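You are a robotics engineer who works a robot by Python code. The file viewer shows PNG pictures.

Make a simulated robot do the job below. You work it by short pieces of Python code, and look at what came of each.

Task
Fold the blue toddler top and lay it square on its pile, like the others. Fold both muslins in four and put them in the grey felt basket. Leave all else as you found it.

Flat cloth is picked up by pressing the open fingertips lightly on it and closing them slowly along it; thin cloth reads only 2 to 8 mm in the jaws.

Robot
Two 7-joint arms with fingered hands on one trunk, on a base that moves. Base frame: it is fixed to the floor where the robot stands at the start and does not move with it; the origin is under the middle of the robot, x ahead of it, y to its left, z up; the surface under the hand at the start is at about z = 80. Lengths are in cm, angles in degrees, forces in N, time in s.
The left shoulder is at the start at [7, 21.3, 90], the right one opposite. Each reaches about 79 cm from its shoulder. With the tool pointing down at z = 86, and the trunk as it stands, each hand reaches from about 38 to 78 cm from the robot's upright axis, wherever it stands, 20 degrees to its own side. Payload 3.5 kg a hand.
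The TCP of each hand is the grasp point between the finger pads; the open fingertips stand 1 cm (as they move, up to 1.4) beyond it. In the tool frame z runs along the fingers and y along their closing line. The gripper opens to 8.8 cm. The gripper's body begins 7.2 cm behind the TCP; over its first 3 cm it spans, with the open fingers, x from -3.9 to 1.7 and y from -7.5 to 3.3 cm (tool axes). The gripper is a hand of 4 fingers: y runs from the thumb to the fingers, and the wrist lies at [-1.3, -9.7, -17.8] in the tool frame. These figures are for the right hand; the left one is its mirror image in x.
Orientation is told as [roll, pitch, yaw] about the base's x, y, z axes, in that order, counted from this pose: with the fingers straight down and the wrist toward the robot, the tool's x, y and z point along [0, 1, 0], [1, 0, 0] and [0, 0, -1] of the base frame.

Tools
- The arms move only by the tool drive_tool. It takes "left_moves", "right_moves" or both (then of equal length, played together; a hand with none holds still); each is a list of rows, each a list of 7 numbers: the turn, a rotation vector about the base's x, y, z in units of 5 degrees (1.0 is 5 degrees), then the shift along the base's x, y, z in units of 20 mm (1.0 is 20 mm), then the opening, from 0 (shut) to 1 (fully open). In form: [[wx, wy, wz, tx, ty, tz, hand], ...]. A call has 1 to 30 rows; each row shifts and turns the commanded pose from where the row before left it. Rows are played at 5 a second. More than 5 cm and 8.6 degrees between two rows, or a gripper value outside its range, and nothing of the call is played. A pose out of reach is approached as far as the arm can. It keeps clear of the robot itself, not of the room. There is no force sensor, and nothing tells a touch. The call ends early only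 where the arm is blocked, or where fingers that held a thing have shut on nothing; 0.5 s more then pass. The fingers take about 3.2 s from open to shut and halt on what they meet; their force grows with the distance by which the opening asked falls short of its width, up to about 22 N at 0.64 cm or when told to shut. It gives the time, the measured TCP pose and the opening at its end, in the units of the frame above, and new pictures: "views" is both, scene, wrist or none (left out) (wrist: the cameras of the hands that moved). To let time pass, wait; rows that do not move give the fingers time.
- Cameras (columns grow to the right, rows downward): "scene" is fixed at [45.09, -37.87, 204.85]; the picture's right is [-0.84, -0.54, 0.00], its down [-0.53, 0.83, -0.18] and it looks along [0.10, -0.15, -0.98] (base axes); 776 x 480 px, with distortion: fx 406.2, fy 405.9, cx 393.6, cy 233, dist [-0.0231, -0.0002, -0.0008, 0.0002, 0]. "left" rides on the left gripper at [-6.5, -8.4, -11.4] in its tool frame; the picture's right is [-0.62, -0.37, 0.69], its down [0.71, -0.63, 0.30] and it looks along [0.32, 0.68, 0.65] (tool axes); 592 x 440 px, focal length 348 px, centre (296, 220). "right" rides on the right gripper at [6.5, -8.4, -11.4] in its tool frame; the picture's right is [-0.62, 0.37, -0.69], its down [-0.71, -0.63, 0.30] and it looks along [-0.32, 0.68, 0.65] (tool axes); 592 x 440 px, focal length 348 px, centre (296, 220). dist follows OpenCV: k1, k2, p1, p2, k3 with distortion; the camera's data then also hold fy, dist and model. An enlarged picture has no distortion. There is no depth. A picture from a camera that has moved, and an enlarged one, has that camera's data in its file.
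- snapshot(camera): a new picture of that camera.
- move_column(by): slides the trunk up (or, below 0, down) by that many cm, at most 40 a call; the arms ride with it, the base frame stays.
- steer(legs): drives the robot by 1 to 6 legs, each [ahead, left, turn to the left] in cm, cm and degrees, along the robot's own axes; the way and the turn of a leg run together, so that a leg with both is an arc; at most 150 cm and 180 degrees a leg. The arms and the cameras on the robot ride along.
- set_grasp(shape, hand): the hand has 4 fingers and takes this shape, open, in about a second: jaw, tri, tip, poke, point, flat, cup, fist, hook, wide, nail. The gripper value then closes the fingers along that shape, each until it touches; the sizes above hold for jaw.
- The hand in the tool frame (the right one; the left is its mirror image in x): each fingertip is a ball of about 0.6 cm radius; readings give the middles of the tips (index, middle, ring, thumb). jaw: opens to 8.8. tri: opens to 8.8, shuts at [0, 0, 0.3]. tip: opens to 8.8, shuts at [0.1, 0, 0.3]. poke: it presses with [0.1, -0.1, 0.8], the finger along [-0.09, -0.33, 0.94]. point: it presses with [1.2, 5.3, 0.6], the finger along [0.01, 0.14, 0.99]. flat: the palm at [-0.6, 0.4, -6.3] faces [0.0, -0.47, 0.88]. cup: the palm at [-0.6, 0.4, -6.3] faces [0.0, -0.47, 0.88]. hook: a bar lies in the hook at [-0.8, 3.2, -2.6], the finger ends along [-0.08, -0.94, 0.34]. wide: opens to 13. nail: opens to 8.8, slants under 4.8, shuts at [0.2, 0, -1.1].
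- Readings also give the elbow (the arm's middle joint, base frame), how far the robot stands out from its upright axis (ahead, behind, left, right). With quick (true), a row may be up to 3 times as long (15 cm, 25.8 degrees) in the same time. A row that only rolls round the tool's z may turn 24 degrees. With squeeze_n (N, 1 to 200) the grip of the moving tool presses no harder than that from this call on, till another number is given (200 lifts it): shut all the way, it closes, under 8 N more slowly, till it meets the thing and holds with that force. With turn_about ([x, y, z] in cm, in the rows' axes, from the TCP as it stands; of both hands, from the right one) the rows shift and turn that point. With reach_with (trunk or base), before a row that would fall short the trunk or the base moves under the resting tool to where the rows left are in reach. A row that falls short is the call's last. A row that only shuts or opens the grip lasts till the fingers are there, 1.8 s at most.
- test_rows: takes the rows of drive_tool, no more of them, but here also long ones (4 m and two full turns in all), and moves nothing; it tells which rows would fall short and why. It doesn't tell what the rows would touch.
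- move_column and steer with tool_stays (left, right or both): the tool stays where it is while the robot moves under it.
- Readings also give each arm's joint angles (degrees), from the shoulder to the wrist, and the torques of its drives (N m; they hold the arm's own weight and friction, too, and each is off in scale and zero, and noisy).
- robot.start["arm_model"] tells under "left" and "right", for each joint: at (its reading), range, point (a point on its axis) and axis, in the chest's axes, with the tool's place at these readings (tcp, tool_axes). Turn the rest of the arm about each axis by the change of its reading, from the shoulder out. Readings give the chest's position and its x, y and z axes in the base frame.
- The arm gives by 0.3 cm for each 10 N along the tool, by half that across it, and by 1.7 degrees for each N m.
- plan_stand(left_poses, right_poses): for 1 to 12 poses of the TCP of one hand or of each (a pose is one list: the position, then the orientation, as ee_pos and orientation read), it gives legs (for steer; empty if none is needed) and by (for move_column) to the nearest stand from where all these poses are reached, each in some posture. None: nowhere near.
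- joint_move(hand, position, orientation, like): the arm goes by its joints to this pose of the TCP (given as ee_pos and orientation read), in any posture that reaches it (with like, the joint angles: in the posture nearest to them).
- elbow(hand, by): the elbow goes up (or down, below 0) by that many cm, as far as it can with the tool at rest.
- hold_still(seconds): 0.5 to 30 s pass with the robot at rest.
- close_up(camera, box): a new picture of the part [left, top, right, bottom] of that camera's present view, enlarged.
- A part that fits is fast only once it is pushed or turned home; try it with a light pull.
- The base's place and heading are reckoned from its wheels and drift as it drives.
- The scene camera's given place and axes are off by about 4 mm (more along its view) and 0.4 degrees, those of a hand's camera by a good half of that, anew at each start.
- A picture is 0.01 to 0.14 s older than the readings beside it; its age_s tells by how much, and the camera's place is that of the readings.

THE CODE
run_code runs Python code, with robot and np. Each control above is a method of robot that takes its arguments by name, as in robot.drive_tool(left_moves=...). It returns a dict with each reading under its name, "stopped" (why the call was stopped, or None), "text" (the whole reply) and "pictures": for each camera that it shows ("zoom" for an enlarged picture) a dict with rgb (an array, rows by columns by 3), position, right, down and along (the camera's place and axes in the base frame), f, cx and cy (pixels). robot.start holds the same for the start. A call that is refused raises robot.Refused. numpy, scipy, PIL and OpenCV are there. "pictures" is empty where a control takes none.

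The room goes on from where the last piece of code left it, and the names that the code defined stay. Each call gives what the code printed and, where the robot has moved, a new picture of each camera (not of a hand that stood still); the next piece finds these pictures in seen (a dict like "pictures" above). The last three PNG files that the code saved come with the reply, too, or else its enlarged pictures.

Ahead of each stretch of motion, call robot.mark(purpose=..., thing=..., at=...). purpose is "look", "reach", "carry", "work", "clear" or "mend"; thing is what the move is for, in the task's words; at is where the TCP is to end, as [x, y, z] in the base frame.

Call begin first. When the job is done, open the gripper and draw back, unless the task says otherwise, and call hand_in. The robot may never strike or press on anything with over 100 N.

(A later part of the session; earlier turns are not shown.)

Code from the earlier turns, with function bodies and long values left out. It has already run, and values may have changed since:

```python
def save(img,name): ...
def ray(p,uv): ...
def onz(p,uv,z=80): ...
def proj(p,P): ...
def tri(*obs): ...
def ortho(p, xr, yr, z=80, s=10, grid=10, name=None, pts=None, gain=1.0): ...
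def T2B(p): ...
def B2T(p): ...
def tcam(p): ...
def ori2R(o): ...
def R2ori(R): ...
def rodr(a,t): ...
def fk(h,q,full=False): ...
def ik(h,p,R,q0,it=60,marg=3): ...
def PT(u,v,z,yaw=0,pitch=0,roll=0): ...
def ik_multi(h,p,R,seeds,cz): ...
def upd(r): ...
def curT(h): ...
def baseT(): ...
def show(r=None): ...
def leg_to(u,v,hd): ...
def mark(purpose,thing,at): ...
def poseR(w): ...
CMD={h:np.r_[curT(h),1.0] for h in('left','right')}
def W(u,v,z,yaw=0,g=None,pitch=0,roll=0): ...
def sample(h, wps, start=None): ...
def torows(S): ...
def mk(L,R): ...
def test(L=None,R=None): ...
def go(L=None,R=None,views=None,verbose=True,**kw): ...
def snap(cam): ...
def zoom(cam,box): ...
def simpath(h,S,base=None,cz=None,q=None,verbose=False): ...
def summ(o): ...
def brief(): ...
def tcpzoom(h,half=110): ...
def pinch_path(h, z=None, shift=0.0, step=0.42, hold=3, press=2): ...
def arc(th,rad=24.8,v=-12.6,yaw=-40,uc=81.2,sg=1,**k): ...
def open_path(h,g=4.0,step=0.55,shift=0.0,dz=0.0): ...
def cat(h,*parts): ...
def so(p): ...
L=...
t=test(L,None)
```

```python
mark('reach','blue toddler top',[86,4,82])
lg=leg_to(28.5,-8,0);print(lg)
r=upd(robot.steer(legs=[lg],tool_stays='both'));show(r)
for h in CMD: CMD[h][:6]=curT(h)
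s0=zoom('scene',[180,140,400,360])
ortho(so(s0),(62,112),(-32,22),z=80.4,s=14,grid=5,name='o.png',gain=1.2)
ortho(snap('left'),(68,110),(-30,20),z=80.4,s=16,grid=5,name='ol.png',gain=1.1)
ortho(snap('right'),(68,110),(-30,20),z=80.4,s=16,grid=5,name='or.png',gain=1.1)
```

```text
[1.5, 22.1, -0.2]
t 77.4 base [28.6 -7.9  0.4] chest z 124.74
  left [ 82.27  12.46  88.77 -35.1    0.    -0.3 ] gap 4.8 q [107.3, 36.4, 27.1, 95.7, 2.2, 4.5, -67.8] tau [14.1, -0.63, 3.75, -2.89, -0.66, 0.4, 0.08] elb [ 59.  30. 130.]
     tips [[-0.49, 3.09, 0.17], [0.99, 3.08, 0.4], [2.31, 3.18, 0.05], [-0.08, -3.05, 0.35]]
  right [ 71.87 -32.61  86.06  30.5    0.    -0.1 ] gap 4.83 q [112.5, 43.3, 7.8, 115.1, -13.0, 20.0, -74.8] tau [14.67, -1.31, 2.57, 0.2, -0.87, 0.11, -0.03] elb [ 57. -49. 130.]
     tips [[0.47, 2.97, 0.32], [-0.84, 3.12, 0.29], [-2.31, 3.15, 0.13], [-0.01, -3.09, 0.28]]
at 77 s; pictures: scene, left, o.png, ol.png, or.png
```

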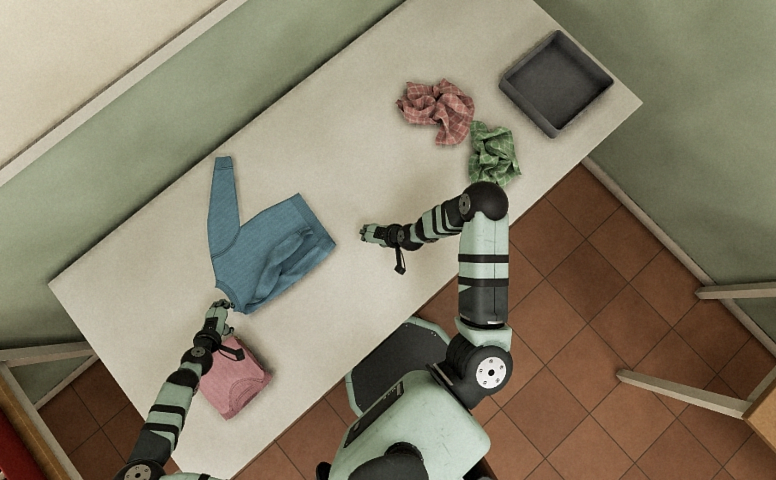

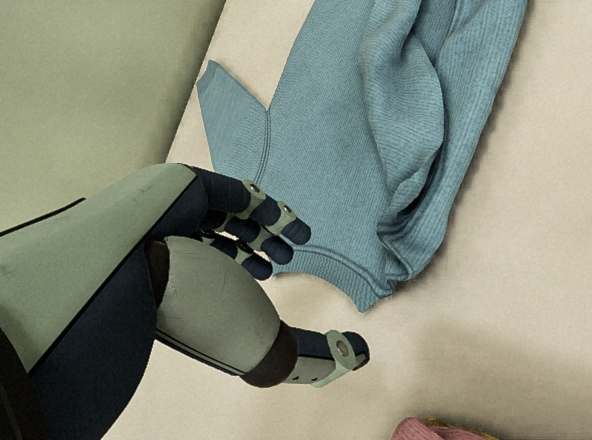

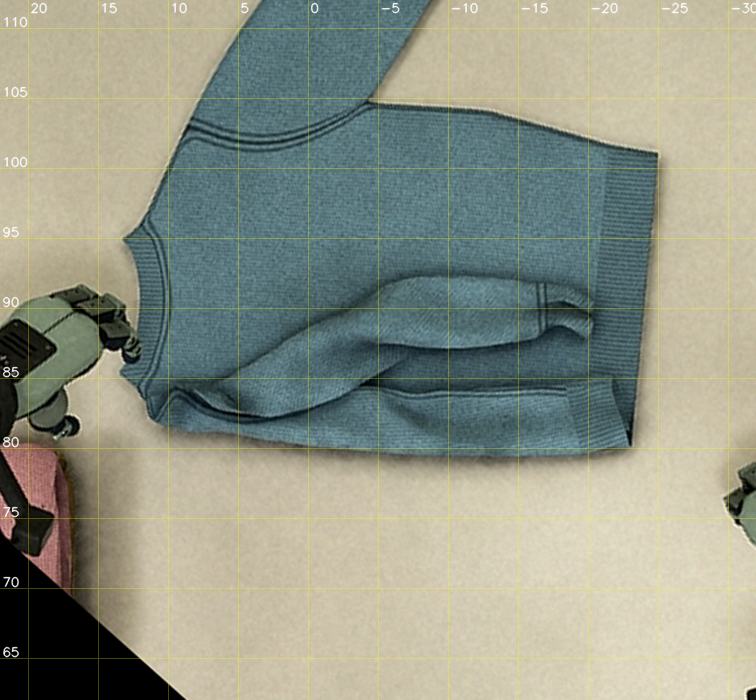

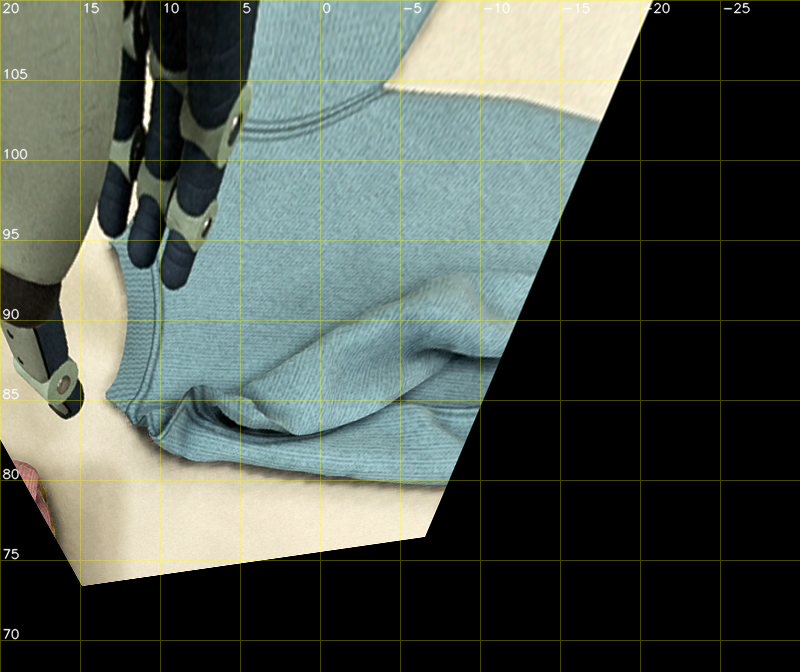

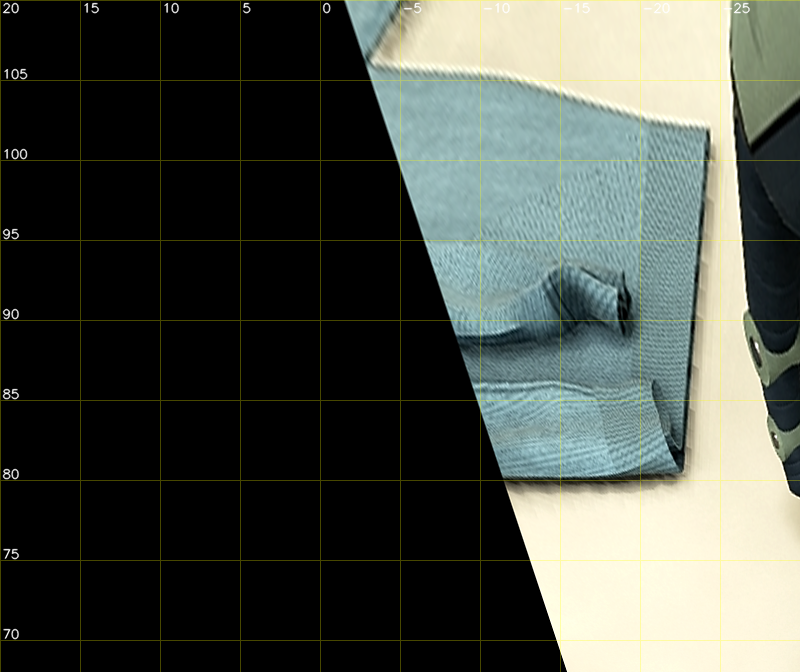

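```python
mark('reach','blue toddler top',[90,6.8,81])
L=[(8,W(89.8,7.2,84,-14,3.2)),(4,W(90,6.8,80.9,-12,3.2))]
R=[(8,W(89,-20,84.5,12,6.6)),(4,W(90.1,-19.4,80.9,10,6.6))]
full=(L+[(14,W(70,3,80.8,-8))],R+[(14,W(71.8,-23.2,80.8,14))])
t=test(*full)
if 'short' not in t['text']:
    r=go(L,R,verbose=False);brief()
    a=tcpzoom('left');b=tcpzoom('right')
```

```text
left_moves 26 max step cm 2.2 deg 3.7
right_moves 26 max step cm 3.8 deg 3.3
every row is in reach
left fingertips at the last pose, as now bent (base frame): [[70.9, -17.5, 80.5], [71.5, -16.2, 80.4], [72.0, -15.0, 80.7], [65.4, -14.6, 80.5]]
right fingertips at the last pose, as now bent (base frame): [[66.0, -41.2, 80.5], [66.0, -42.6, 80.5], [66.0, -44.0, 80.7], [59.9, -41.5, 80.5]]
  left err [ 0.07  0.06  0.25 -0.1  -0.3  -0.1 ] z 81.15 gap 3.25 tau [13.93, -0.21, 2.66, -2.83, -0.13, 0.06, 0.1] tips [[-0.46, 2.06, 0.34], [0.93, 2.04, 0.32], [2.29, 2.28, 0.08], [0.06, -2.3, 0.16]]
  right err [ 0.02  0.05  0.33  0.   -0.4  -0.1 ] z 81.23 gap 6.55 tau [16.61, -0.54, 2.24, -1.97, -0.32, -0.13, 0.01] tips [[0.5, 3.87, 0.26], [-1.0, 3.71, 0.29], [-2.32, 3.91, 0.13], [-0.07, -3.98, 0.17]]
at 80 s; pictures: scene, right, left, 109_zoom.png, 110_zoom.png
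```

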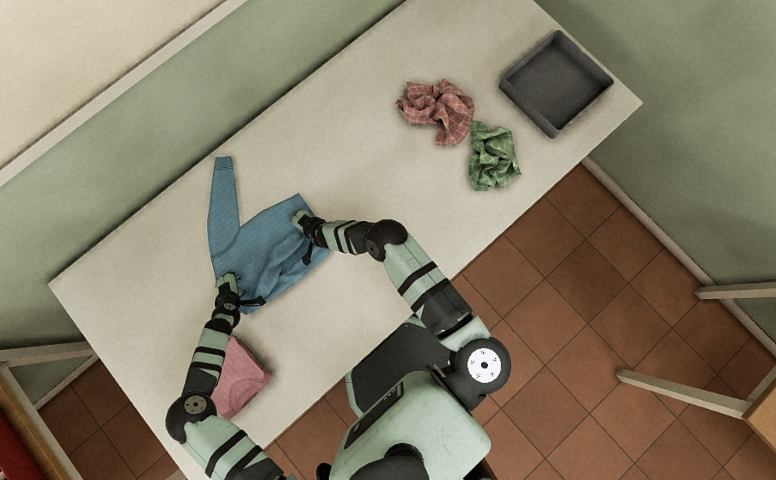

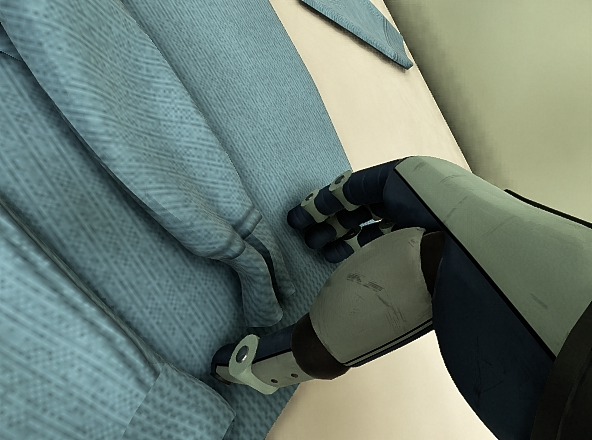

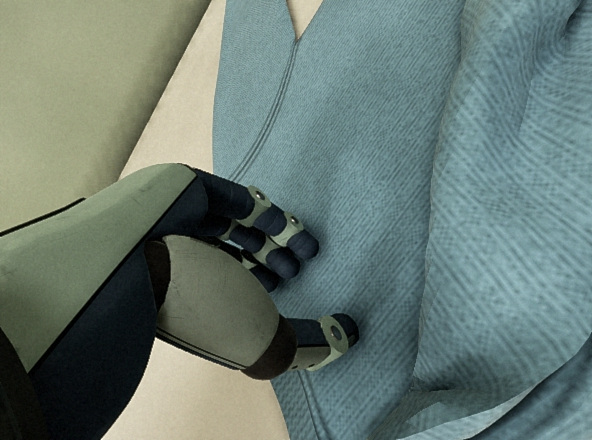

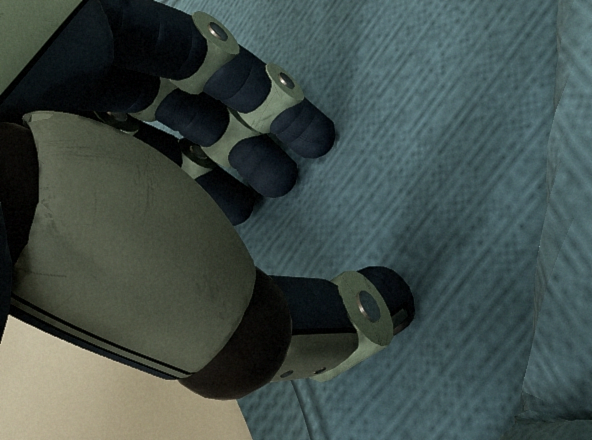

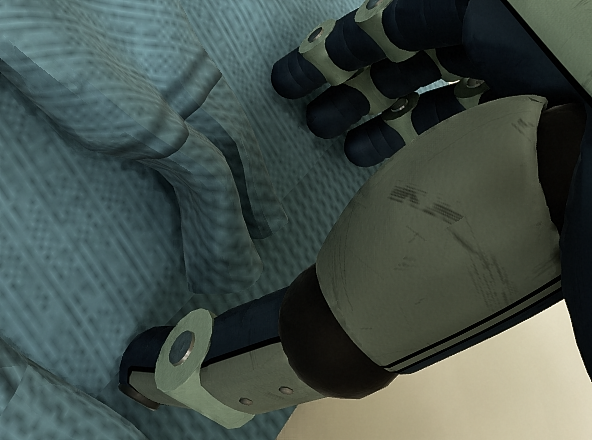

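```python
mark('work','blue toddler top',[70,3,81])
r=go([(6,W(84,5.7,80.85,-11))],[(6,W(84.6,-20.5,80.88,11))],verbose=False);brief()
s=so(zoom('scene',[190,150,410,370]))
ortho(s,(50,130),(-35,25),z=80.5,s=11,grid=5,name='o.png',gain=1.2)
```

```text
left err [ 0.27 -0.02  0.3   0.1  -0.4   0.1 ] z 81.15 gap 3.3 tau [11.63, 0.62, 2.17, -1.46, 0.45, -0.2, 0.07] tips [[-0.51, 2.21, 0.21], [0.92, 2.24, 0.32], [2.29, 2.28, 0.08], [0.06, -2.3, 0.16]]
  right err [ 0.25  0.14  0.4  -0.1  -0.5   0.1 ] z 81.28 gap 6.7 tau [14.2, 0.8, 1.13, 0.56, 0.49, -0.51, -0.12] tips [[0.59, 3.89, 0.29], [-0.93, 3.92, 0.33], [-2.32, 3.91, 0.13], [0.12, -4.0, 0.39]]
at 82 s; pictures: scene, right, left, o.png
```

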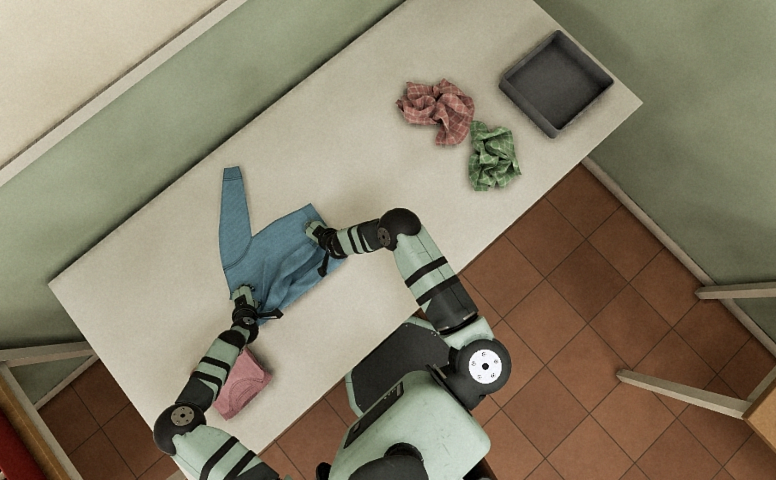

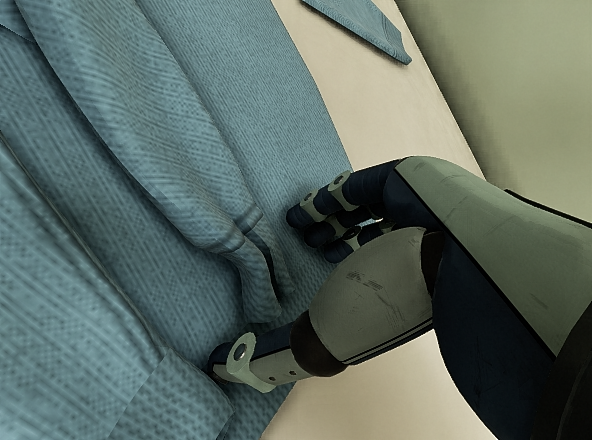

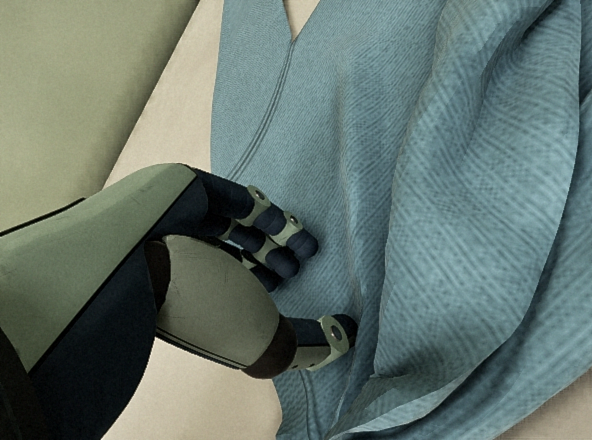

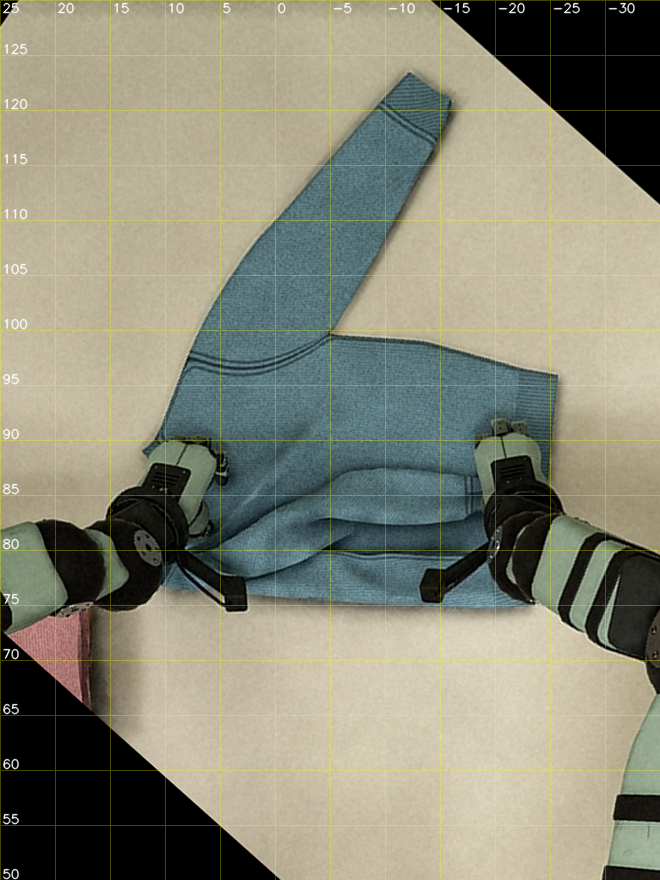

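```python
r=go([(7,W(77,4.5,80.85,-9.5))],[(7,W(78,-21.9,80.88,12.5))],verbose=False);brief()
s=so(zoom('scene',[200,160,420,380]))
ortho(s,(50,130),(-35,25),z=80.5,s=11,grid=5,name='o.png',gain=1.2)
```

```text
left err [ 0.28 -0.09  0.3  -0.1  -0.5  -0.1 ] z 81.15 gap 3.25 tau [9.78, 0.27, 1.91, -0.38, 0.54, -0.26, 0.11] tips [[-0.51, 2.21, 0.21], [0.92, 2.24, 0.32], [2.29, 2.28, 0.08], [0.06, -2.3, 0.16]]
  right err [ 0.23  0.17  0.42 -0.3  -0.4   0.1 ] z 81.3 gap 4.67 tau [12.89, 0.52, 1.1, 1.4, 0.49, -0.54, -0.07] tips [[0.49, 3.12, 0.31], [-0.9, 2.91, 0.31], [-2.3, 2.48, 0.11], [-0.02, -2.81, 0.2]]
at 84 s; pictures: scene, right, left, o.png
```

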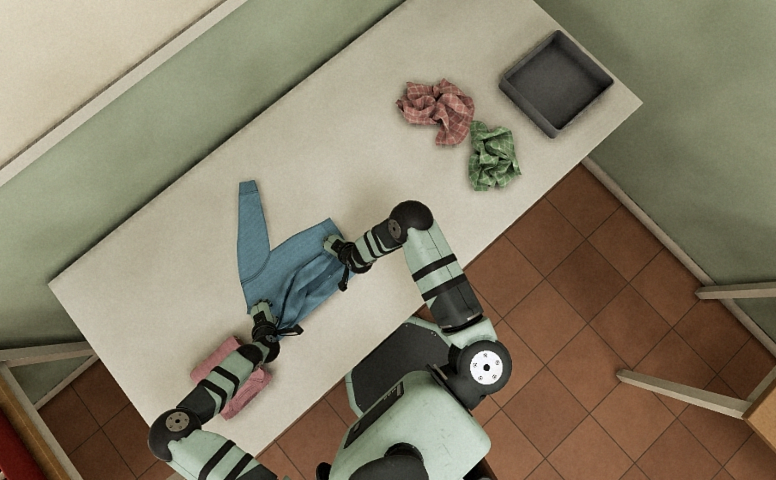

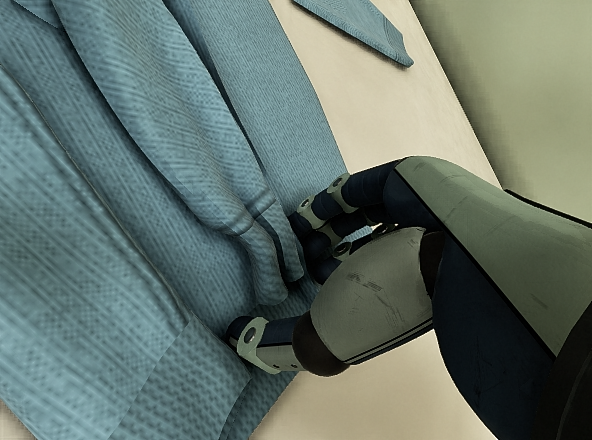

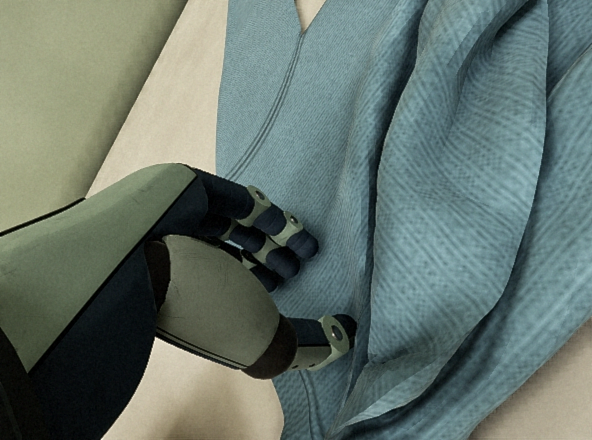

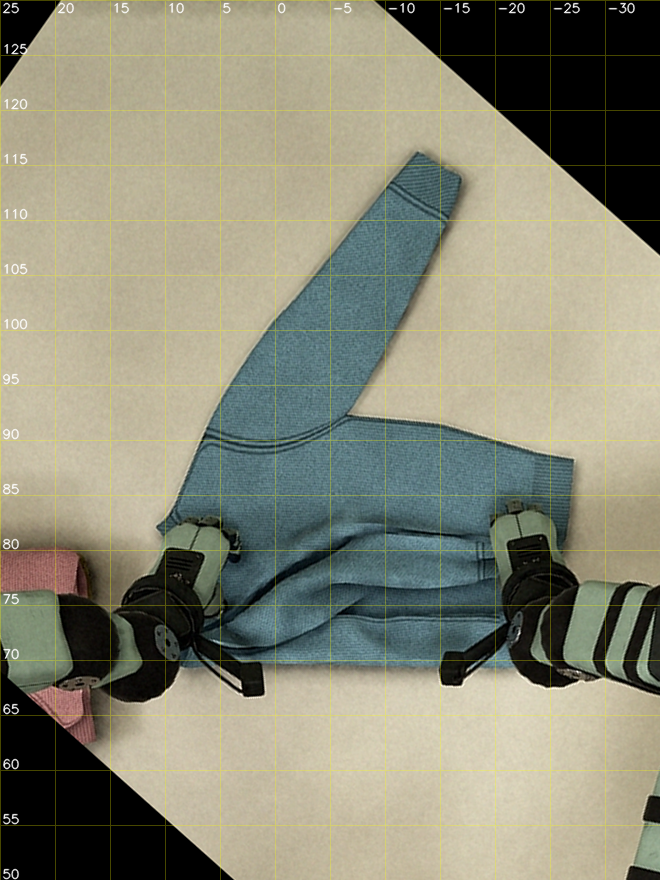

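```python
mark('mend','blue toddler top',[62.5,1.5,81.5])
L=[(3,W(77,4.3,84,-10,2.6)),(4,W(72,3,84.2,-14,1.3)),(3,W(71.7,2.8,81.5,-14,1.3))]
R=[(3,W(78,-21.9,84,12.5,4.5)),(4,W(71.8,-20.3,84,14,2.0)),(3,W(71.5,-20,81.2,14,1.3)),(1,W(71.5,-20,81.2,14,1.3))]
t=test(L+[(9,W(62.5,1.5,81.4))],R+[(8,W(62.5,-21.3,81.1))])
if 'short' not in t['text']:
    r=go(L,R,verbose=False);brief()
    a=tcpzoom('left');b=tcpzoom('right')
```

```text
left_moves 19 max step cm 1.8 deg 2.3
right_moves 19 max step cm 2.2 deg 2.6
every row is in reach
left fingertips at the last pose, as now bent (base frame): [[62.6, -16.4, 81.1], [63.0, -14.9, 81.1], [63.5, -13.7, 81.3], [58.4, -14.7, 81.2]]
right fingertips at the last pose, as now bent (base frame): [[57.6, -37.6, 80.8], [57.1, -38.9, 80.8], [56.2, -40.1, 81.0], [51.8, -36.5, 80.9]]
  left err [ 0.08 -0.01  0.12  0.   -0.1   0.2 ] z 81.62 gap 1.15 tau [11.78, 0.42, 2.66, -0.48, -0.12, 0.23, 0.09] tips [[-0.42, 1.21, 0.27], [0.94, 1.19, 0.36], [2.29, 1.32, -0.06], [-0.04, -1.18, 0.33]]
  right err [ 0.01 -0.03  0.18 -0.1  -0.2  -0.2 ] z 81.38 gap 1.1 tau [14.6, 0.47, 2.34, 0.94, -0.14, -0.06, -0.03] tips [[0.52, 0.68, 0.16], [-0.88, 0.82, 0.11], [-2.34, 0.72, -0.01], [0.15, -0.51, -0.05]]
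at 87 s; pictures: scene, right, left, 120_zoom.png, 121_zoom.png
```

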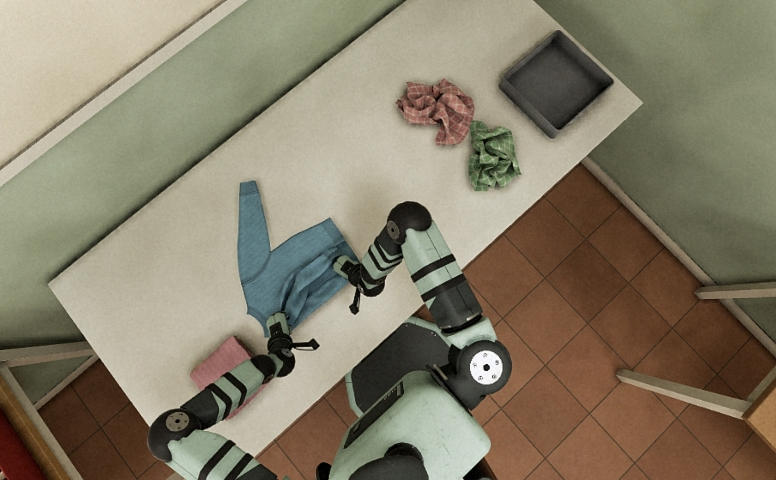

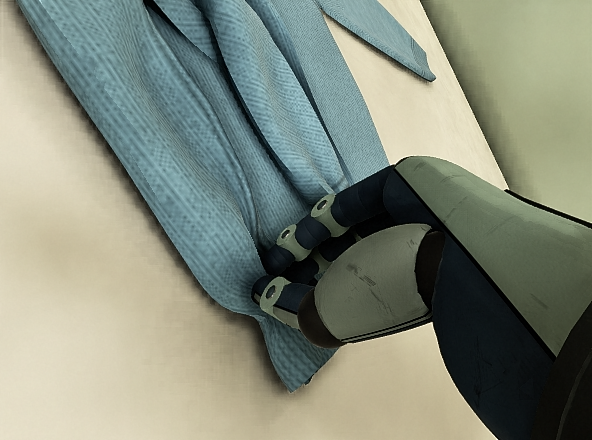

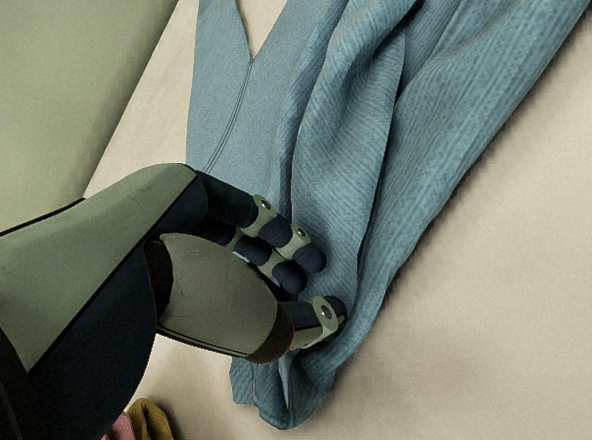

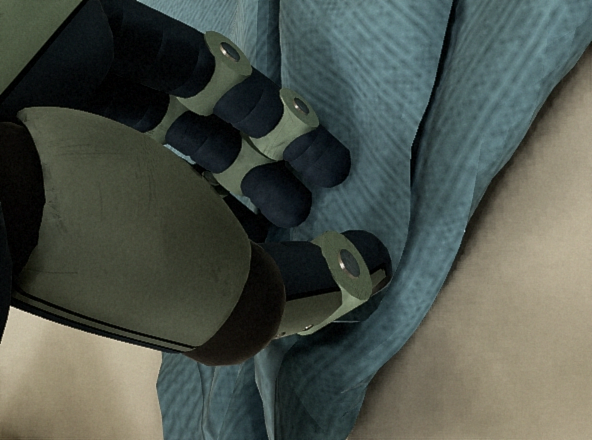

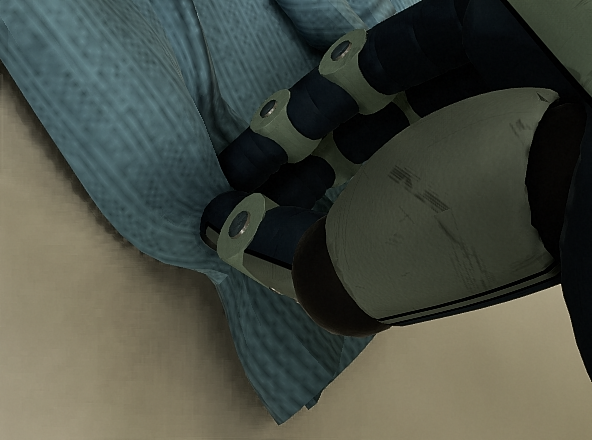

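```python
r=go([(2,W(71.7,2.8,81.15)),(10,W(62.5,1.5,81.1))],[(2,W(71.5,-20,80.95)),(10,W(62.5,-21.3,80.95))],verbose=False);brief()
s=so(zoom('scene',[210,170,430,390]))
ortho(s,(50,130),(-35,25),z=80.5,s=11,grid=5,name='o.png',gain=1.2)
```

```text
left err [ 0.34 -0.03  0.31 -0.3  -0.7  -0.3 ] z 81.41 gap 1.07 tau [6.57, 0.24, 1.21, 1.41, 0.17, -1.1, -0.01] tips [[-0.5, 1.2, 0.4], [0.94, 1.19, 0.39], [2.29, 1.32, -0.06], [0.03, -1.31, 0.34]]
  right err [ 0.34  0.02  0.49  0.2  -0.6   0.2 ] z 81.44 gap 0.85 tau [6.72, 0.43, 0.51, 2.48, 0.14, -1.55, -0.2] tips [[0.44, 0.68, 0.33], [-0.86, 1.01, 0.36], [-2.25, 0.23, 0.0], [0.0, -1.06, 0.24]]
at 90 s; pictures: scene, right, left, o.png
```

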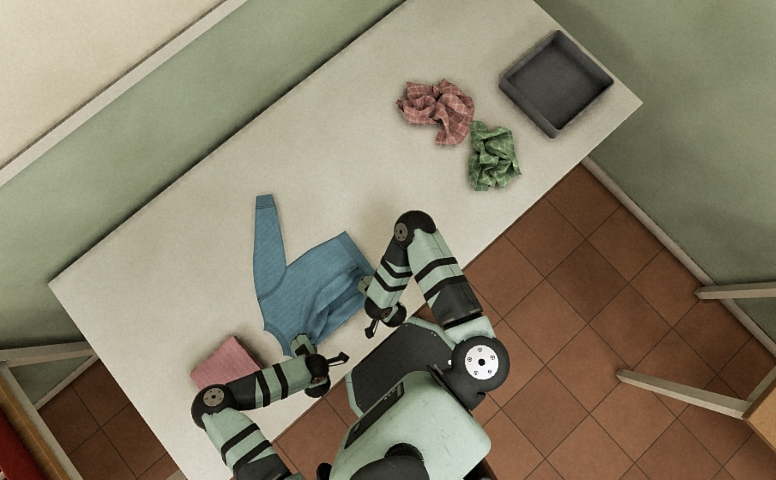

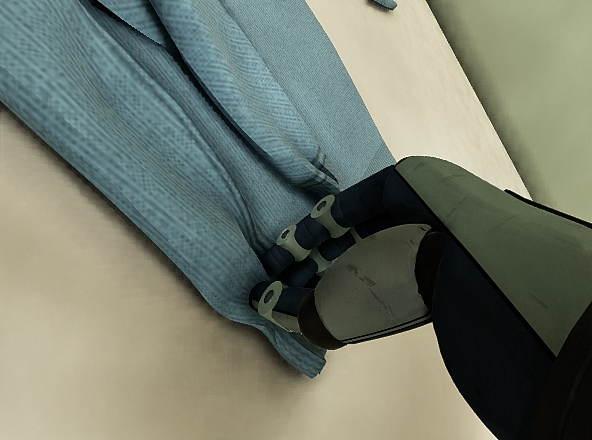

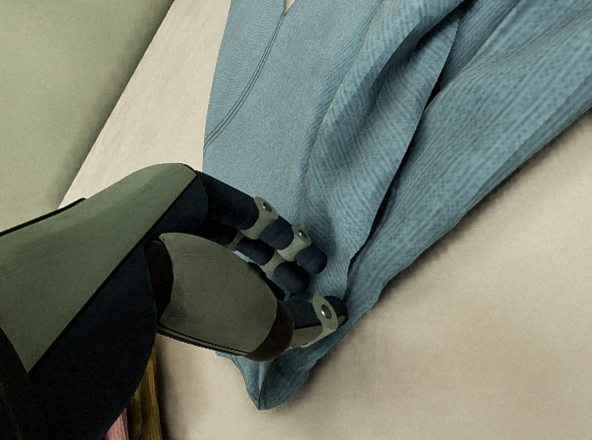

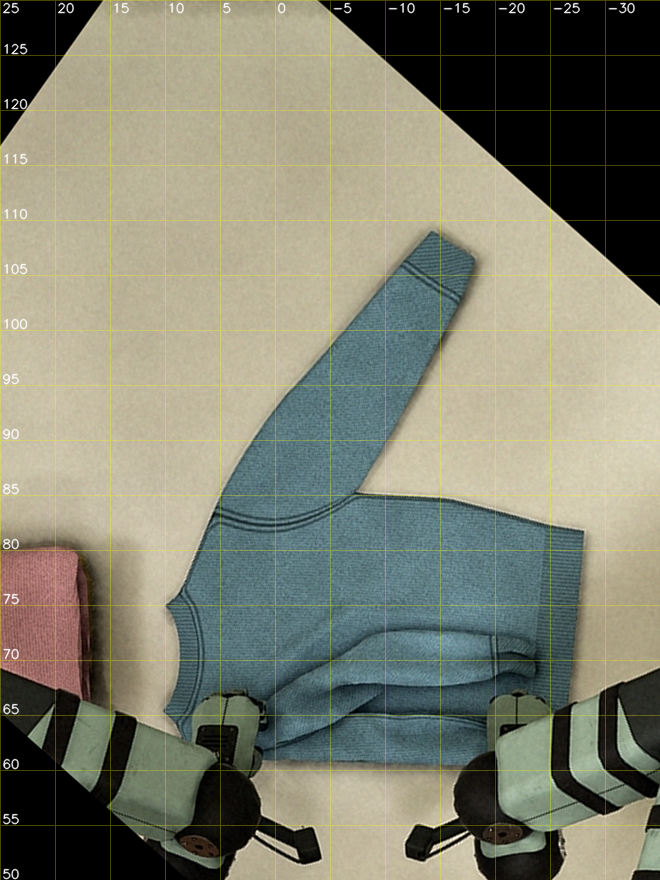

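```python
mark('reach','blue toddler top',[86.4,2.2,81])
L=[(3,W(63.5,1.5,85,-15,1.8)),(9,W(84,2.2,86,-28,3.4)),(3,W(86.4,2.2,83.5,-30,3.4))]
R=[(3,W(63.5,-21.5,85,12,1.6)),(9,W(78.5,-25,85.5,2,3.0,pitch=2)),(3,W(79.9,-25.3,83.5,0,3.0,pitch=2))]
t=test(L+[(4,W(86.4,2.2,80.7)),(5,W(79,3.4,86)),(5,W(74.3,3.3,82.5,-15,pitch=-20))],R+[(4,W(79.9,-25.3,80.7)),(5,W(77,-25.3,83.5)),(5,W(73.8,-25.3,82.5,0,pitch=-25))])
if 'short' not in t['text']:
    r=go(L,R,verbose=False);brief()
    ortho(snap('left'),(74,100),(-12,14),z=80.4,s=25,grid=2,name='ol.png',gain=1.1)
    ortho(snap('right'),(68,94),(-36,-10),z=80.4,s=25,grid=2,name='or.png',gain=1.1)
```

```text
left_moves 29 max step cm 3.0 deg 10.3
right_moves 29 max step cm 2.3 deg 7.4
every row is in reach
left fingertips at the last pose, as now bent (base frame): [[73.3, -17.8, 82.5], [74.0, -16.6, 82.5], [74.7, -15.4, 82.9], [71.5, -16.2, 81.7]]
right fingertips at the last pose, as now bent (base frame): [[65.1, -43.9, 82.5], [65.0, -45.3, 82.7], [63.9, -46.4, 82.6], [63.5, -43.9, 81.9]]
  left err [ 0.14  0.07 -0.07  0.2  -0.2  -0.1 ] z 83.43 gap 3.25 tau [15.9, 0.97, 3.18, -3.29, -0.51, 0.54, 0.08] tips [[-0.46, 2.27, 0.34], [0.92, 2.3, 0.31], [2.3, 2.39, -0.02], [0.13, -2.34, 0.28]]
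  right err [ 0.03  0.06  0.01 -0.1   0.   -0.2 ] z 83.51 gap 3.0 tau [18.15, -0.23, 2.85, -1.51, -0.06, 0.38, 0.06] tips [[0.54, 2.15, 0.27], [-0.93, 2.04, 0.34], [-2.37, 2.07, 0.0], [-0.05, -2.24, 0.25]]
at 94 s; pictures: scene, right, left, ol.png, or.png
```

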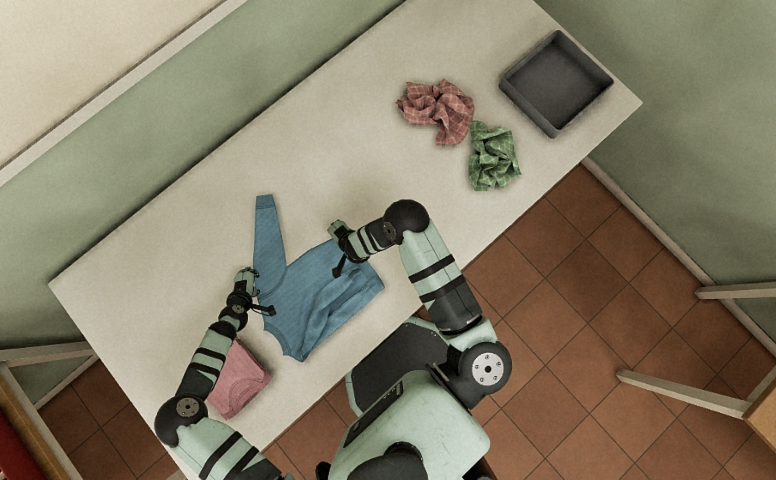

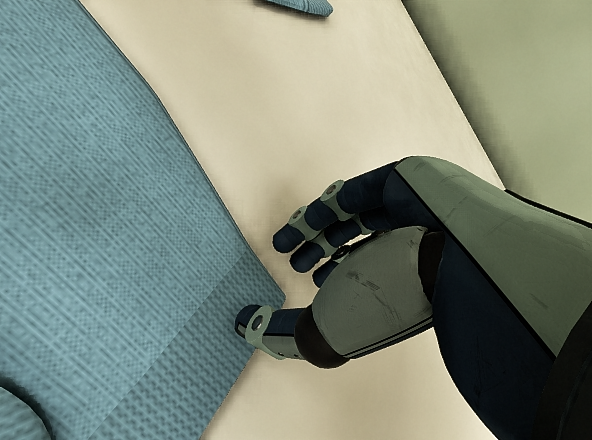

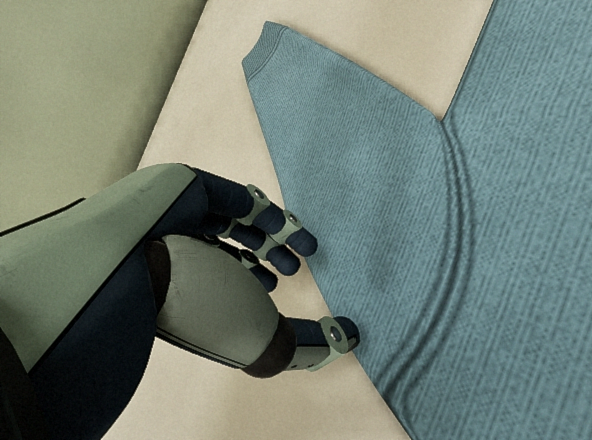

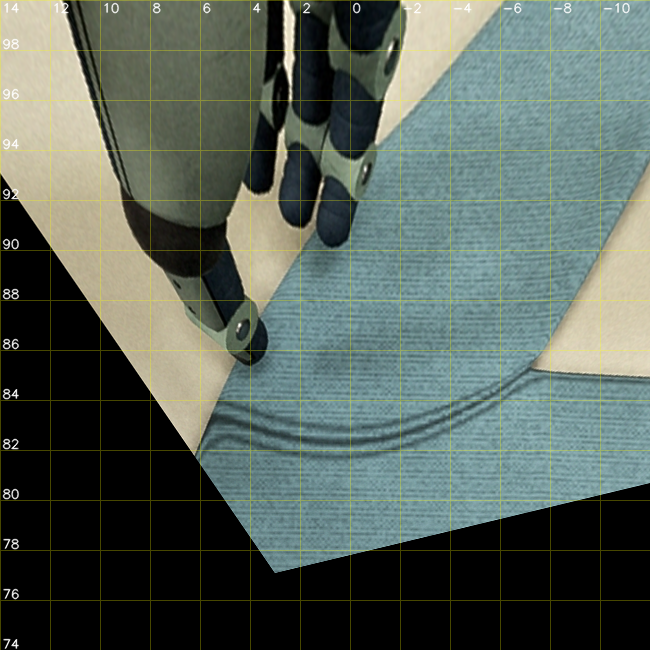

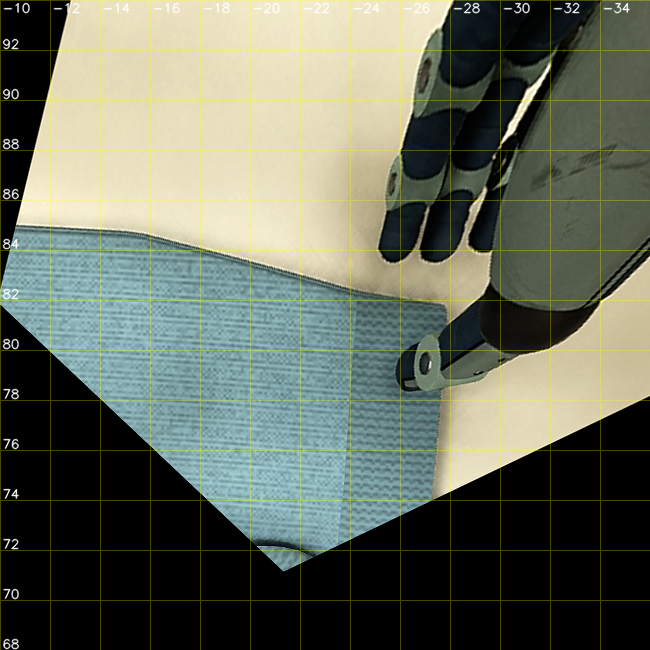

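```python
mark('work','blue toddler top',[85,2.7,81])
r=go([(4,W(86.3,1.9,80.85,-30,3.4))],[(4,W(79.75,-25.2,80.9,0,3.0,pitch=2))],verbose=False);brief()
r=go(pinch_path('left',None,shift=-0.9),pinch_path('right',None,shift=-0.9),verbose=False);brief()
a=tcpzoom('left');b=tcpzoom('right')
```

```text
left err [ 0.12  0.11  0.27 -0.2  -0.2   0.  ] z 81.12 gap 3.48 tau [12.8, -0.19, 2.29, -2.92, -0.1, 0.12, 0.09] tips [[-0.5, 2.16, 0.31], [0.92, 2.24, 0.31], [2.3, 2.39, -0.02], [0.06, -2.4, 0.22]]
  right err [ 0.09  0.07  0.33 -0.1  -0.4  -0.2 ] z 81.23 gap 3.05 tau [14.44, -0.24, 1.77, -0.01, 0.03, -0.4, -0.09] tips [[0.53, 2.04, 0.32], [-0.91, 1.96, 0.3], [-2.37, 2.07, 0.0], [-0.05, -2.24, 0.25]]
  left err [ 0.13 -0.07  0.28 -0.4  -0.5  -0.2 ] z 81.13 gap 0.55 tau [13.46, 1.45, 1.23, -3.24, 0.55, 0.42, -0.01] tips [[0.0, 1.09, 0.32], [0.98, 0.76, 0.38], [2.28, 0.32, 0.0], [0.04, -0.1, -0.04]]
  right err [ 0.1   0.21  0.34 -0.1  -0.2  -0.1 ] z 81.24 gap 0.15 tau [14.85, 0.53, 1.03, -0.08, 0.43, -0.12, -0.05] tips [[0.13, 0.6, 0.27], [-0.96, 0.69, 0.22], [-2.33, 0.24, 0.06], [-0.24, 0.33, -0.2]]
at 98 s; pictures: scene, right, left, 133_zoom.png, 134_zoom.png
```

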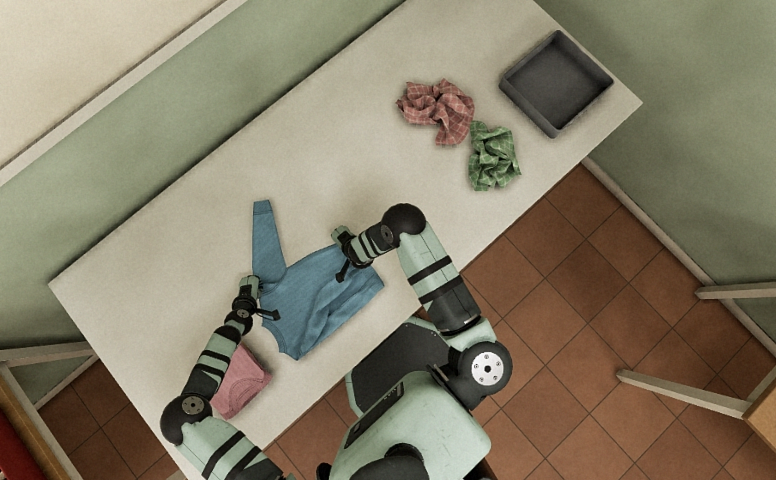

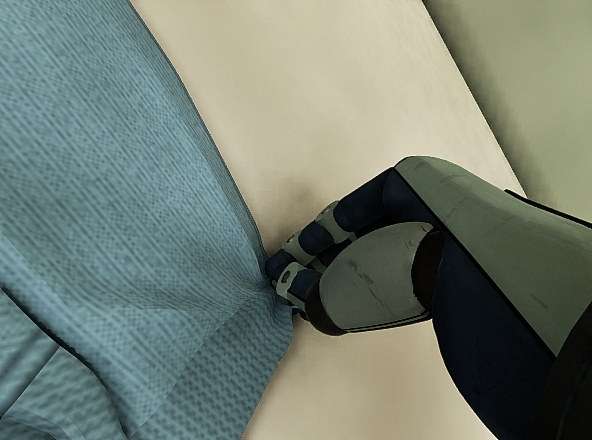

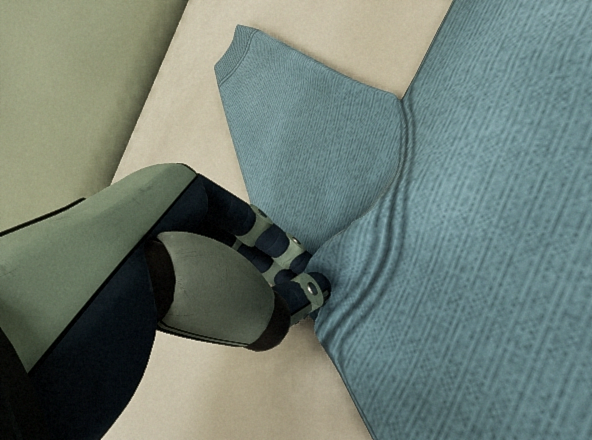

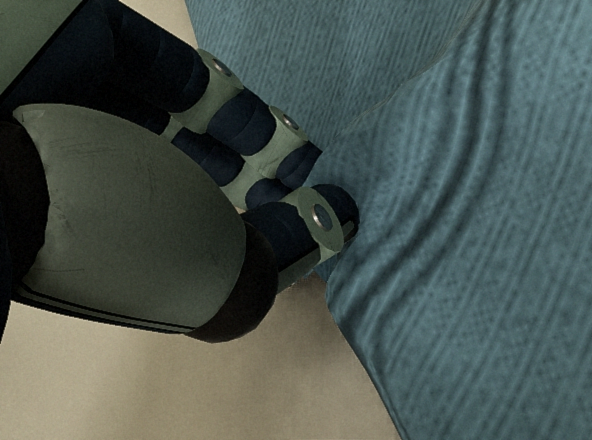

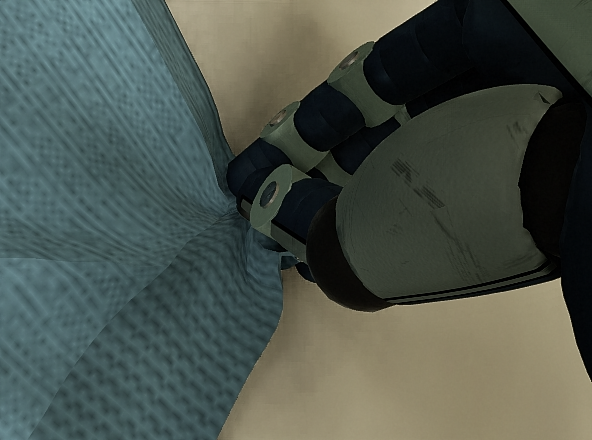

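```python
s=so(zoom('scene',[210,170,430,390]))
ortho(s,(55,112),(-35,20),z=80.5,s=14,grid=5,name='o0.png',gain=1.2)
print(CMD)
L=[(3,W(84,2.7,83.6,-27)),(4,W(79.6,2.9,86,-22,pitch=-8))]
R=[(3,W(78.4,-25.2,82.4,0,pitch=-3)),(4,W(76.8,-25.2,83.4,0,pitch=-12))]
r=go(L,R,verbose=False);brief()
s=so(zoom('scene',[210,170,430,390]))
ortho(s,(55,112),(-35,20),z=80.5,s=14,grid=5,name='o.png',gain=1.2)
save(tcpzoom('right')['rgb'],'r.png')
```

```text
{'left': array([ 85.16983685,   2.5525    ,  80.85      , -30.        ,   0.        ,   0.        ,   0.        ]), 'right': array([ 78.625, -25.2  ,  80.9  ,   0.   ,   2.   ,   0.   ,   0.   ])}
  left err [0.06 0.19 0.04 0.2  0.2  0.  ] z 86.04 gap 0.23 tau [14.2, 0.55, 3.55, -1.99, -0.44, 0.49, 0.13] tips [[-1.03, 0.97, 0.41], [0.78, 0.19, 0.09], [2.28, 0.19, 0.02], [-0.38, 0.03, -0.12]]
  right err [ 0.06  0.1  -0.02 -0.2   0.1  -0.  ] z 83.38 gap 0.0 tau [16.46, -0.15, 2.18, -0.04, -0.24, 0.49, 0.01] tips [[0.57, 0.07, 0.15], [-0.99, 0.58, 0.4], [-2.33, -0.07, 0.05], [-0.02, 0.6, -0.23]]
at 100 s; pictures: scene, right, left, o0.png, o.png, r.png
```

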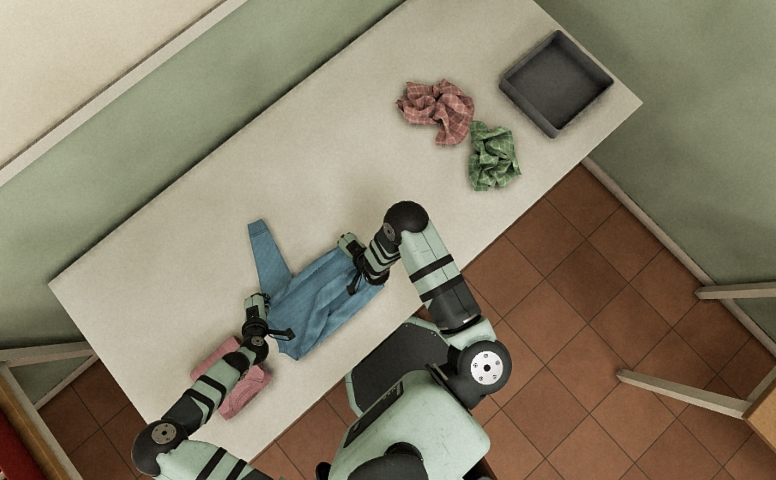

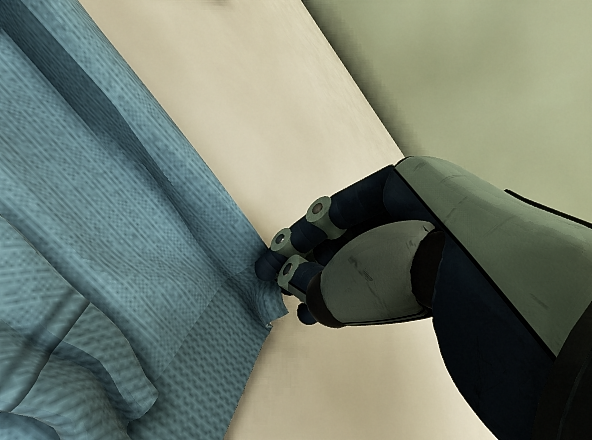

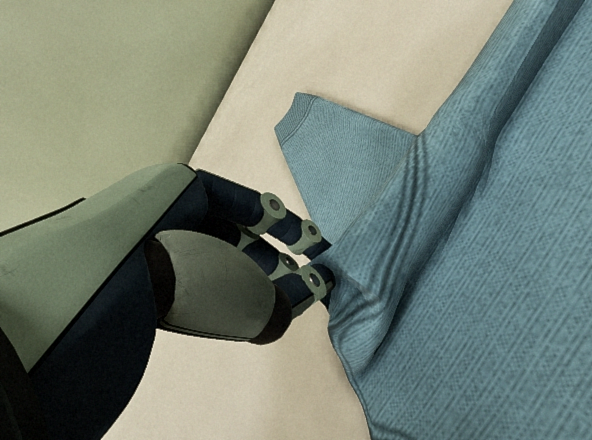

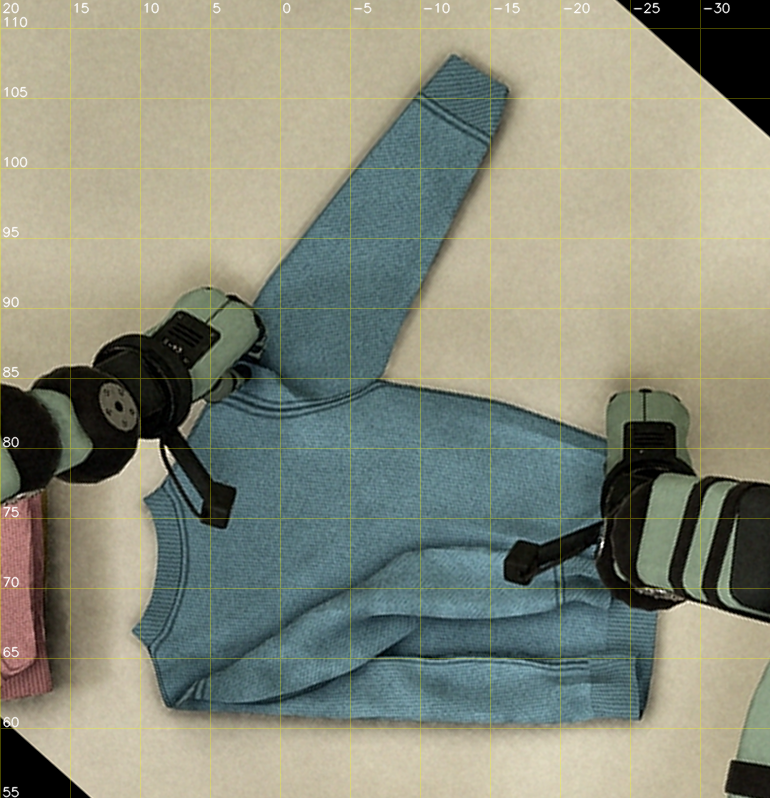

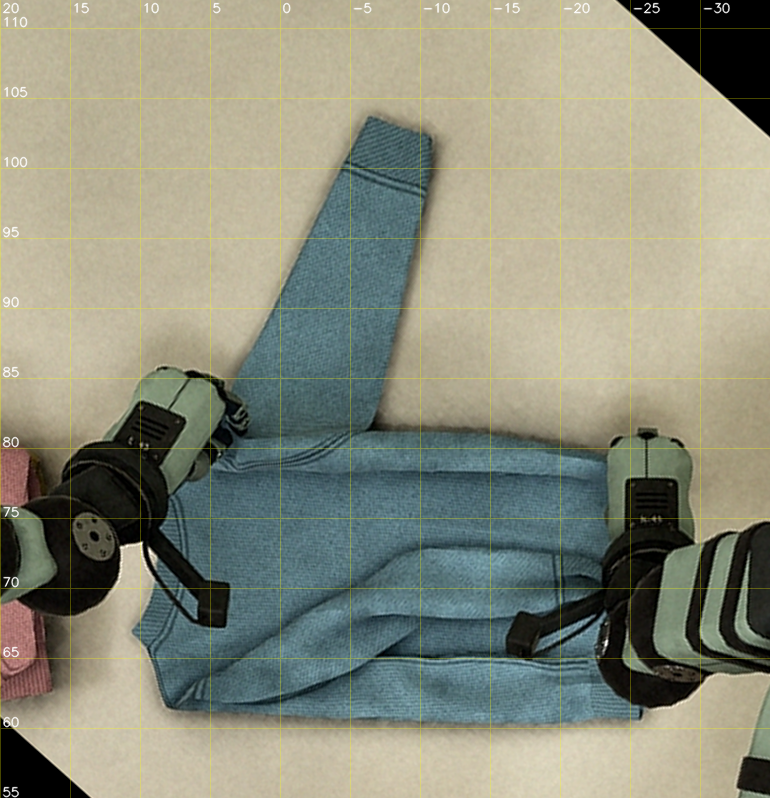

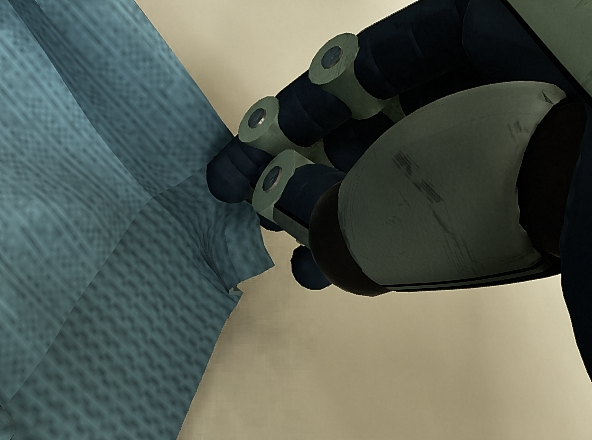

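```python
p=tcpzoom('right')
for nm,uv in(('corner',(273,267)),('ridge end',(232,288)),('hem foot',(240,297)),('edge',(200,95)),('edge2',(150,25)),('ridge foot',(145,205))):
    print(nm,[onz(p,uv,z).round(1).tolist() for z in(80.4,81.2)])
ortho(snap('right'),(66,92),(-34,-4),z=80.5,s=25,grid=2,name='or.png',gain=1.2)
```

```text
corner [[79.0, -28.5, 80.4], [78.2, -27.8, 81.2]]
ridge end [[77.4, -27.4, 80.4], [76.7, -26.8, 81.2]]
hem foot [[77.4, -27.7, 80.4], [76.7, -27.1, 81.2]]
edge [[81.9, -24.0, 80.4], [80.9, -23.6, 81.2]]
edge2 [[82.4, -21.5, 80.4], [81.4, -21.4, 81.2]]
ridge foot [[77.4, -24.1, 80.4], [76.7, -23.8, 81.2]]
at 100 s; pictures: or.png
```

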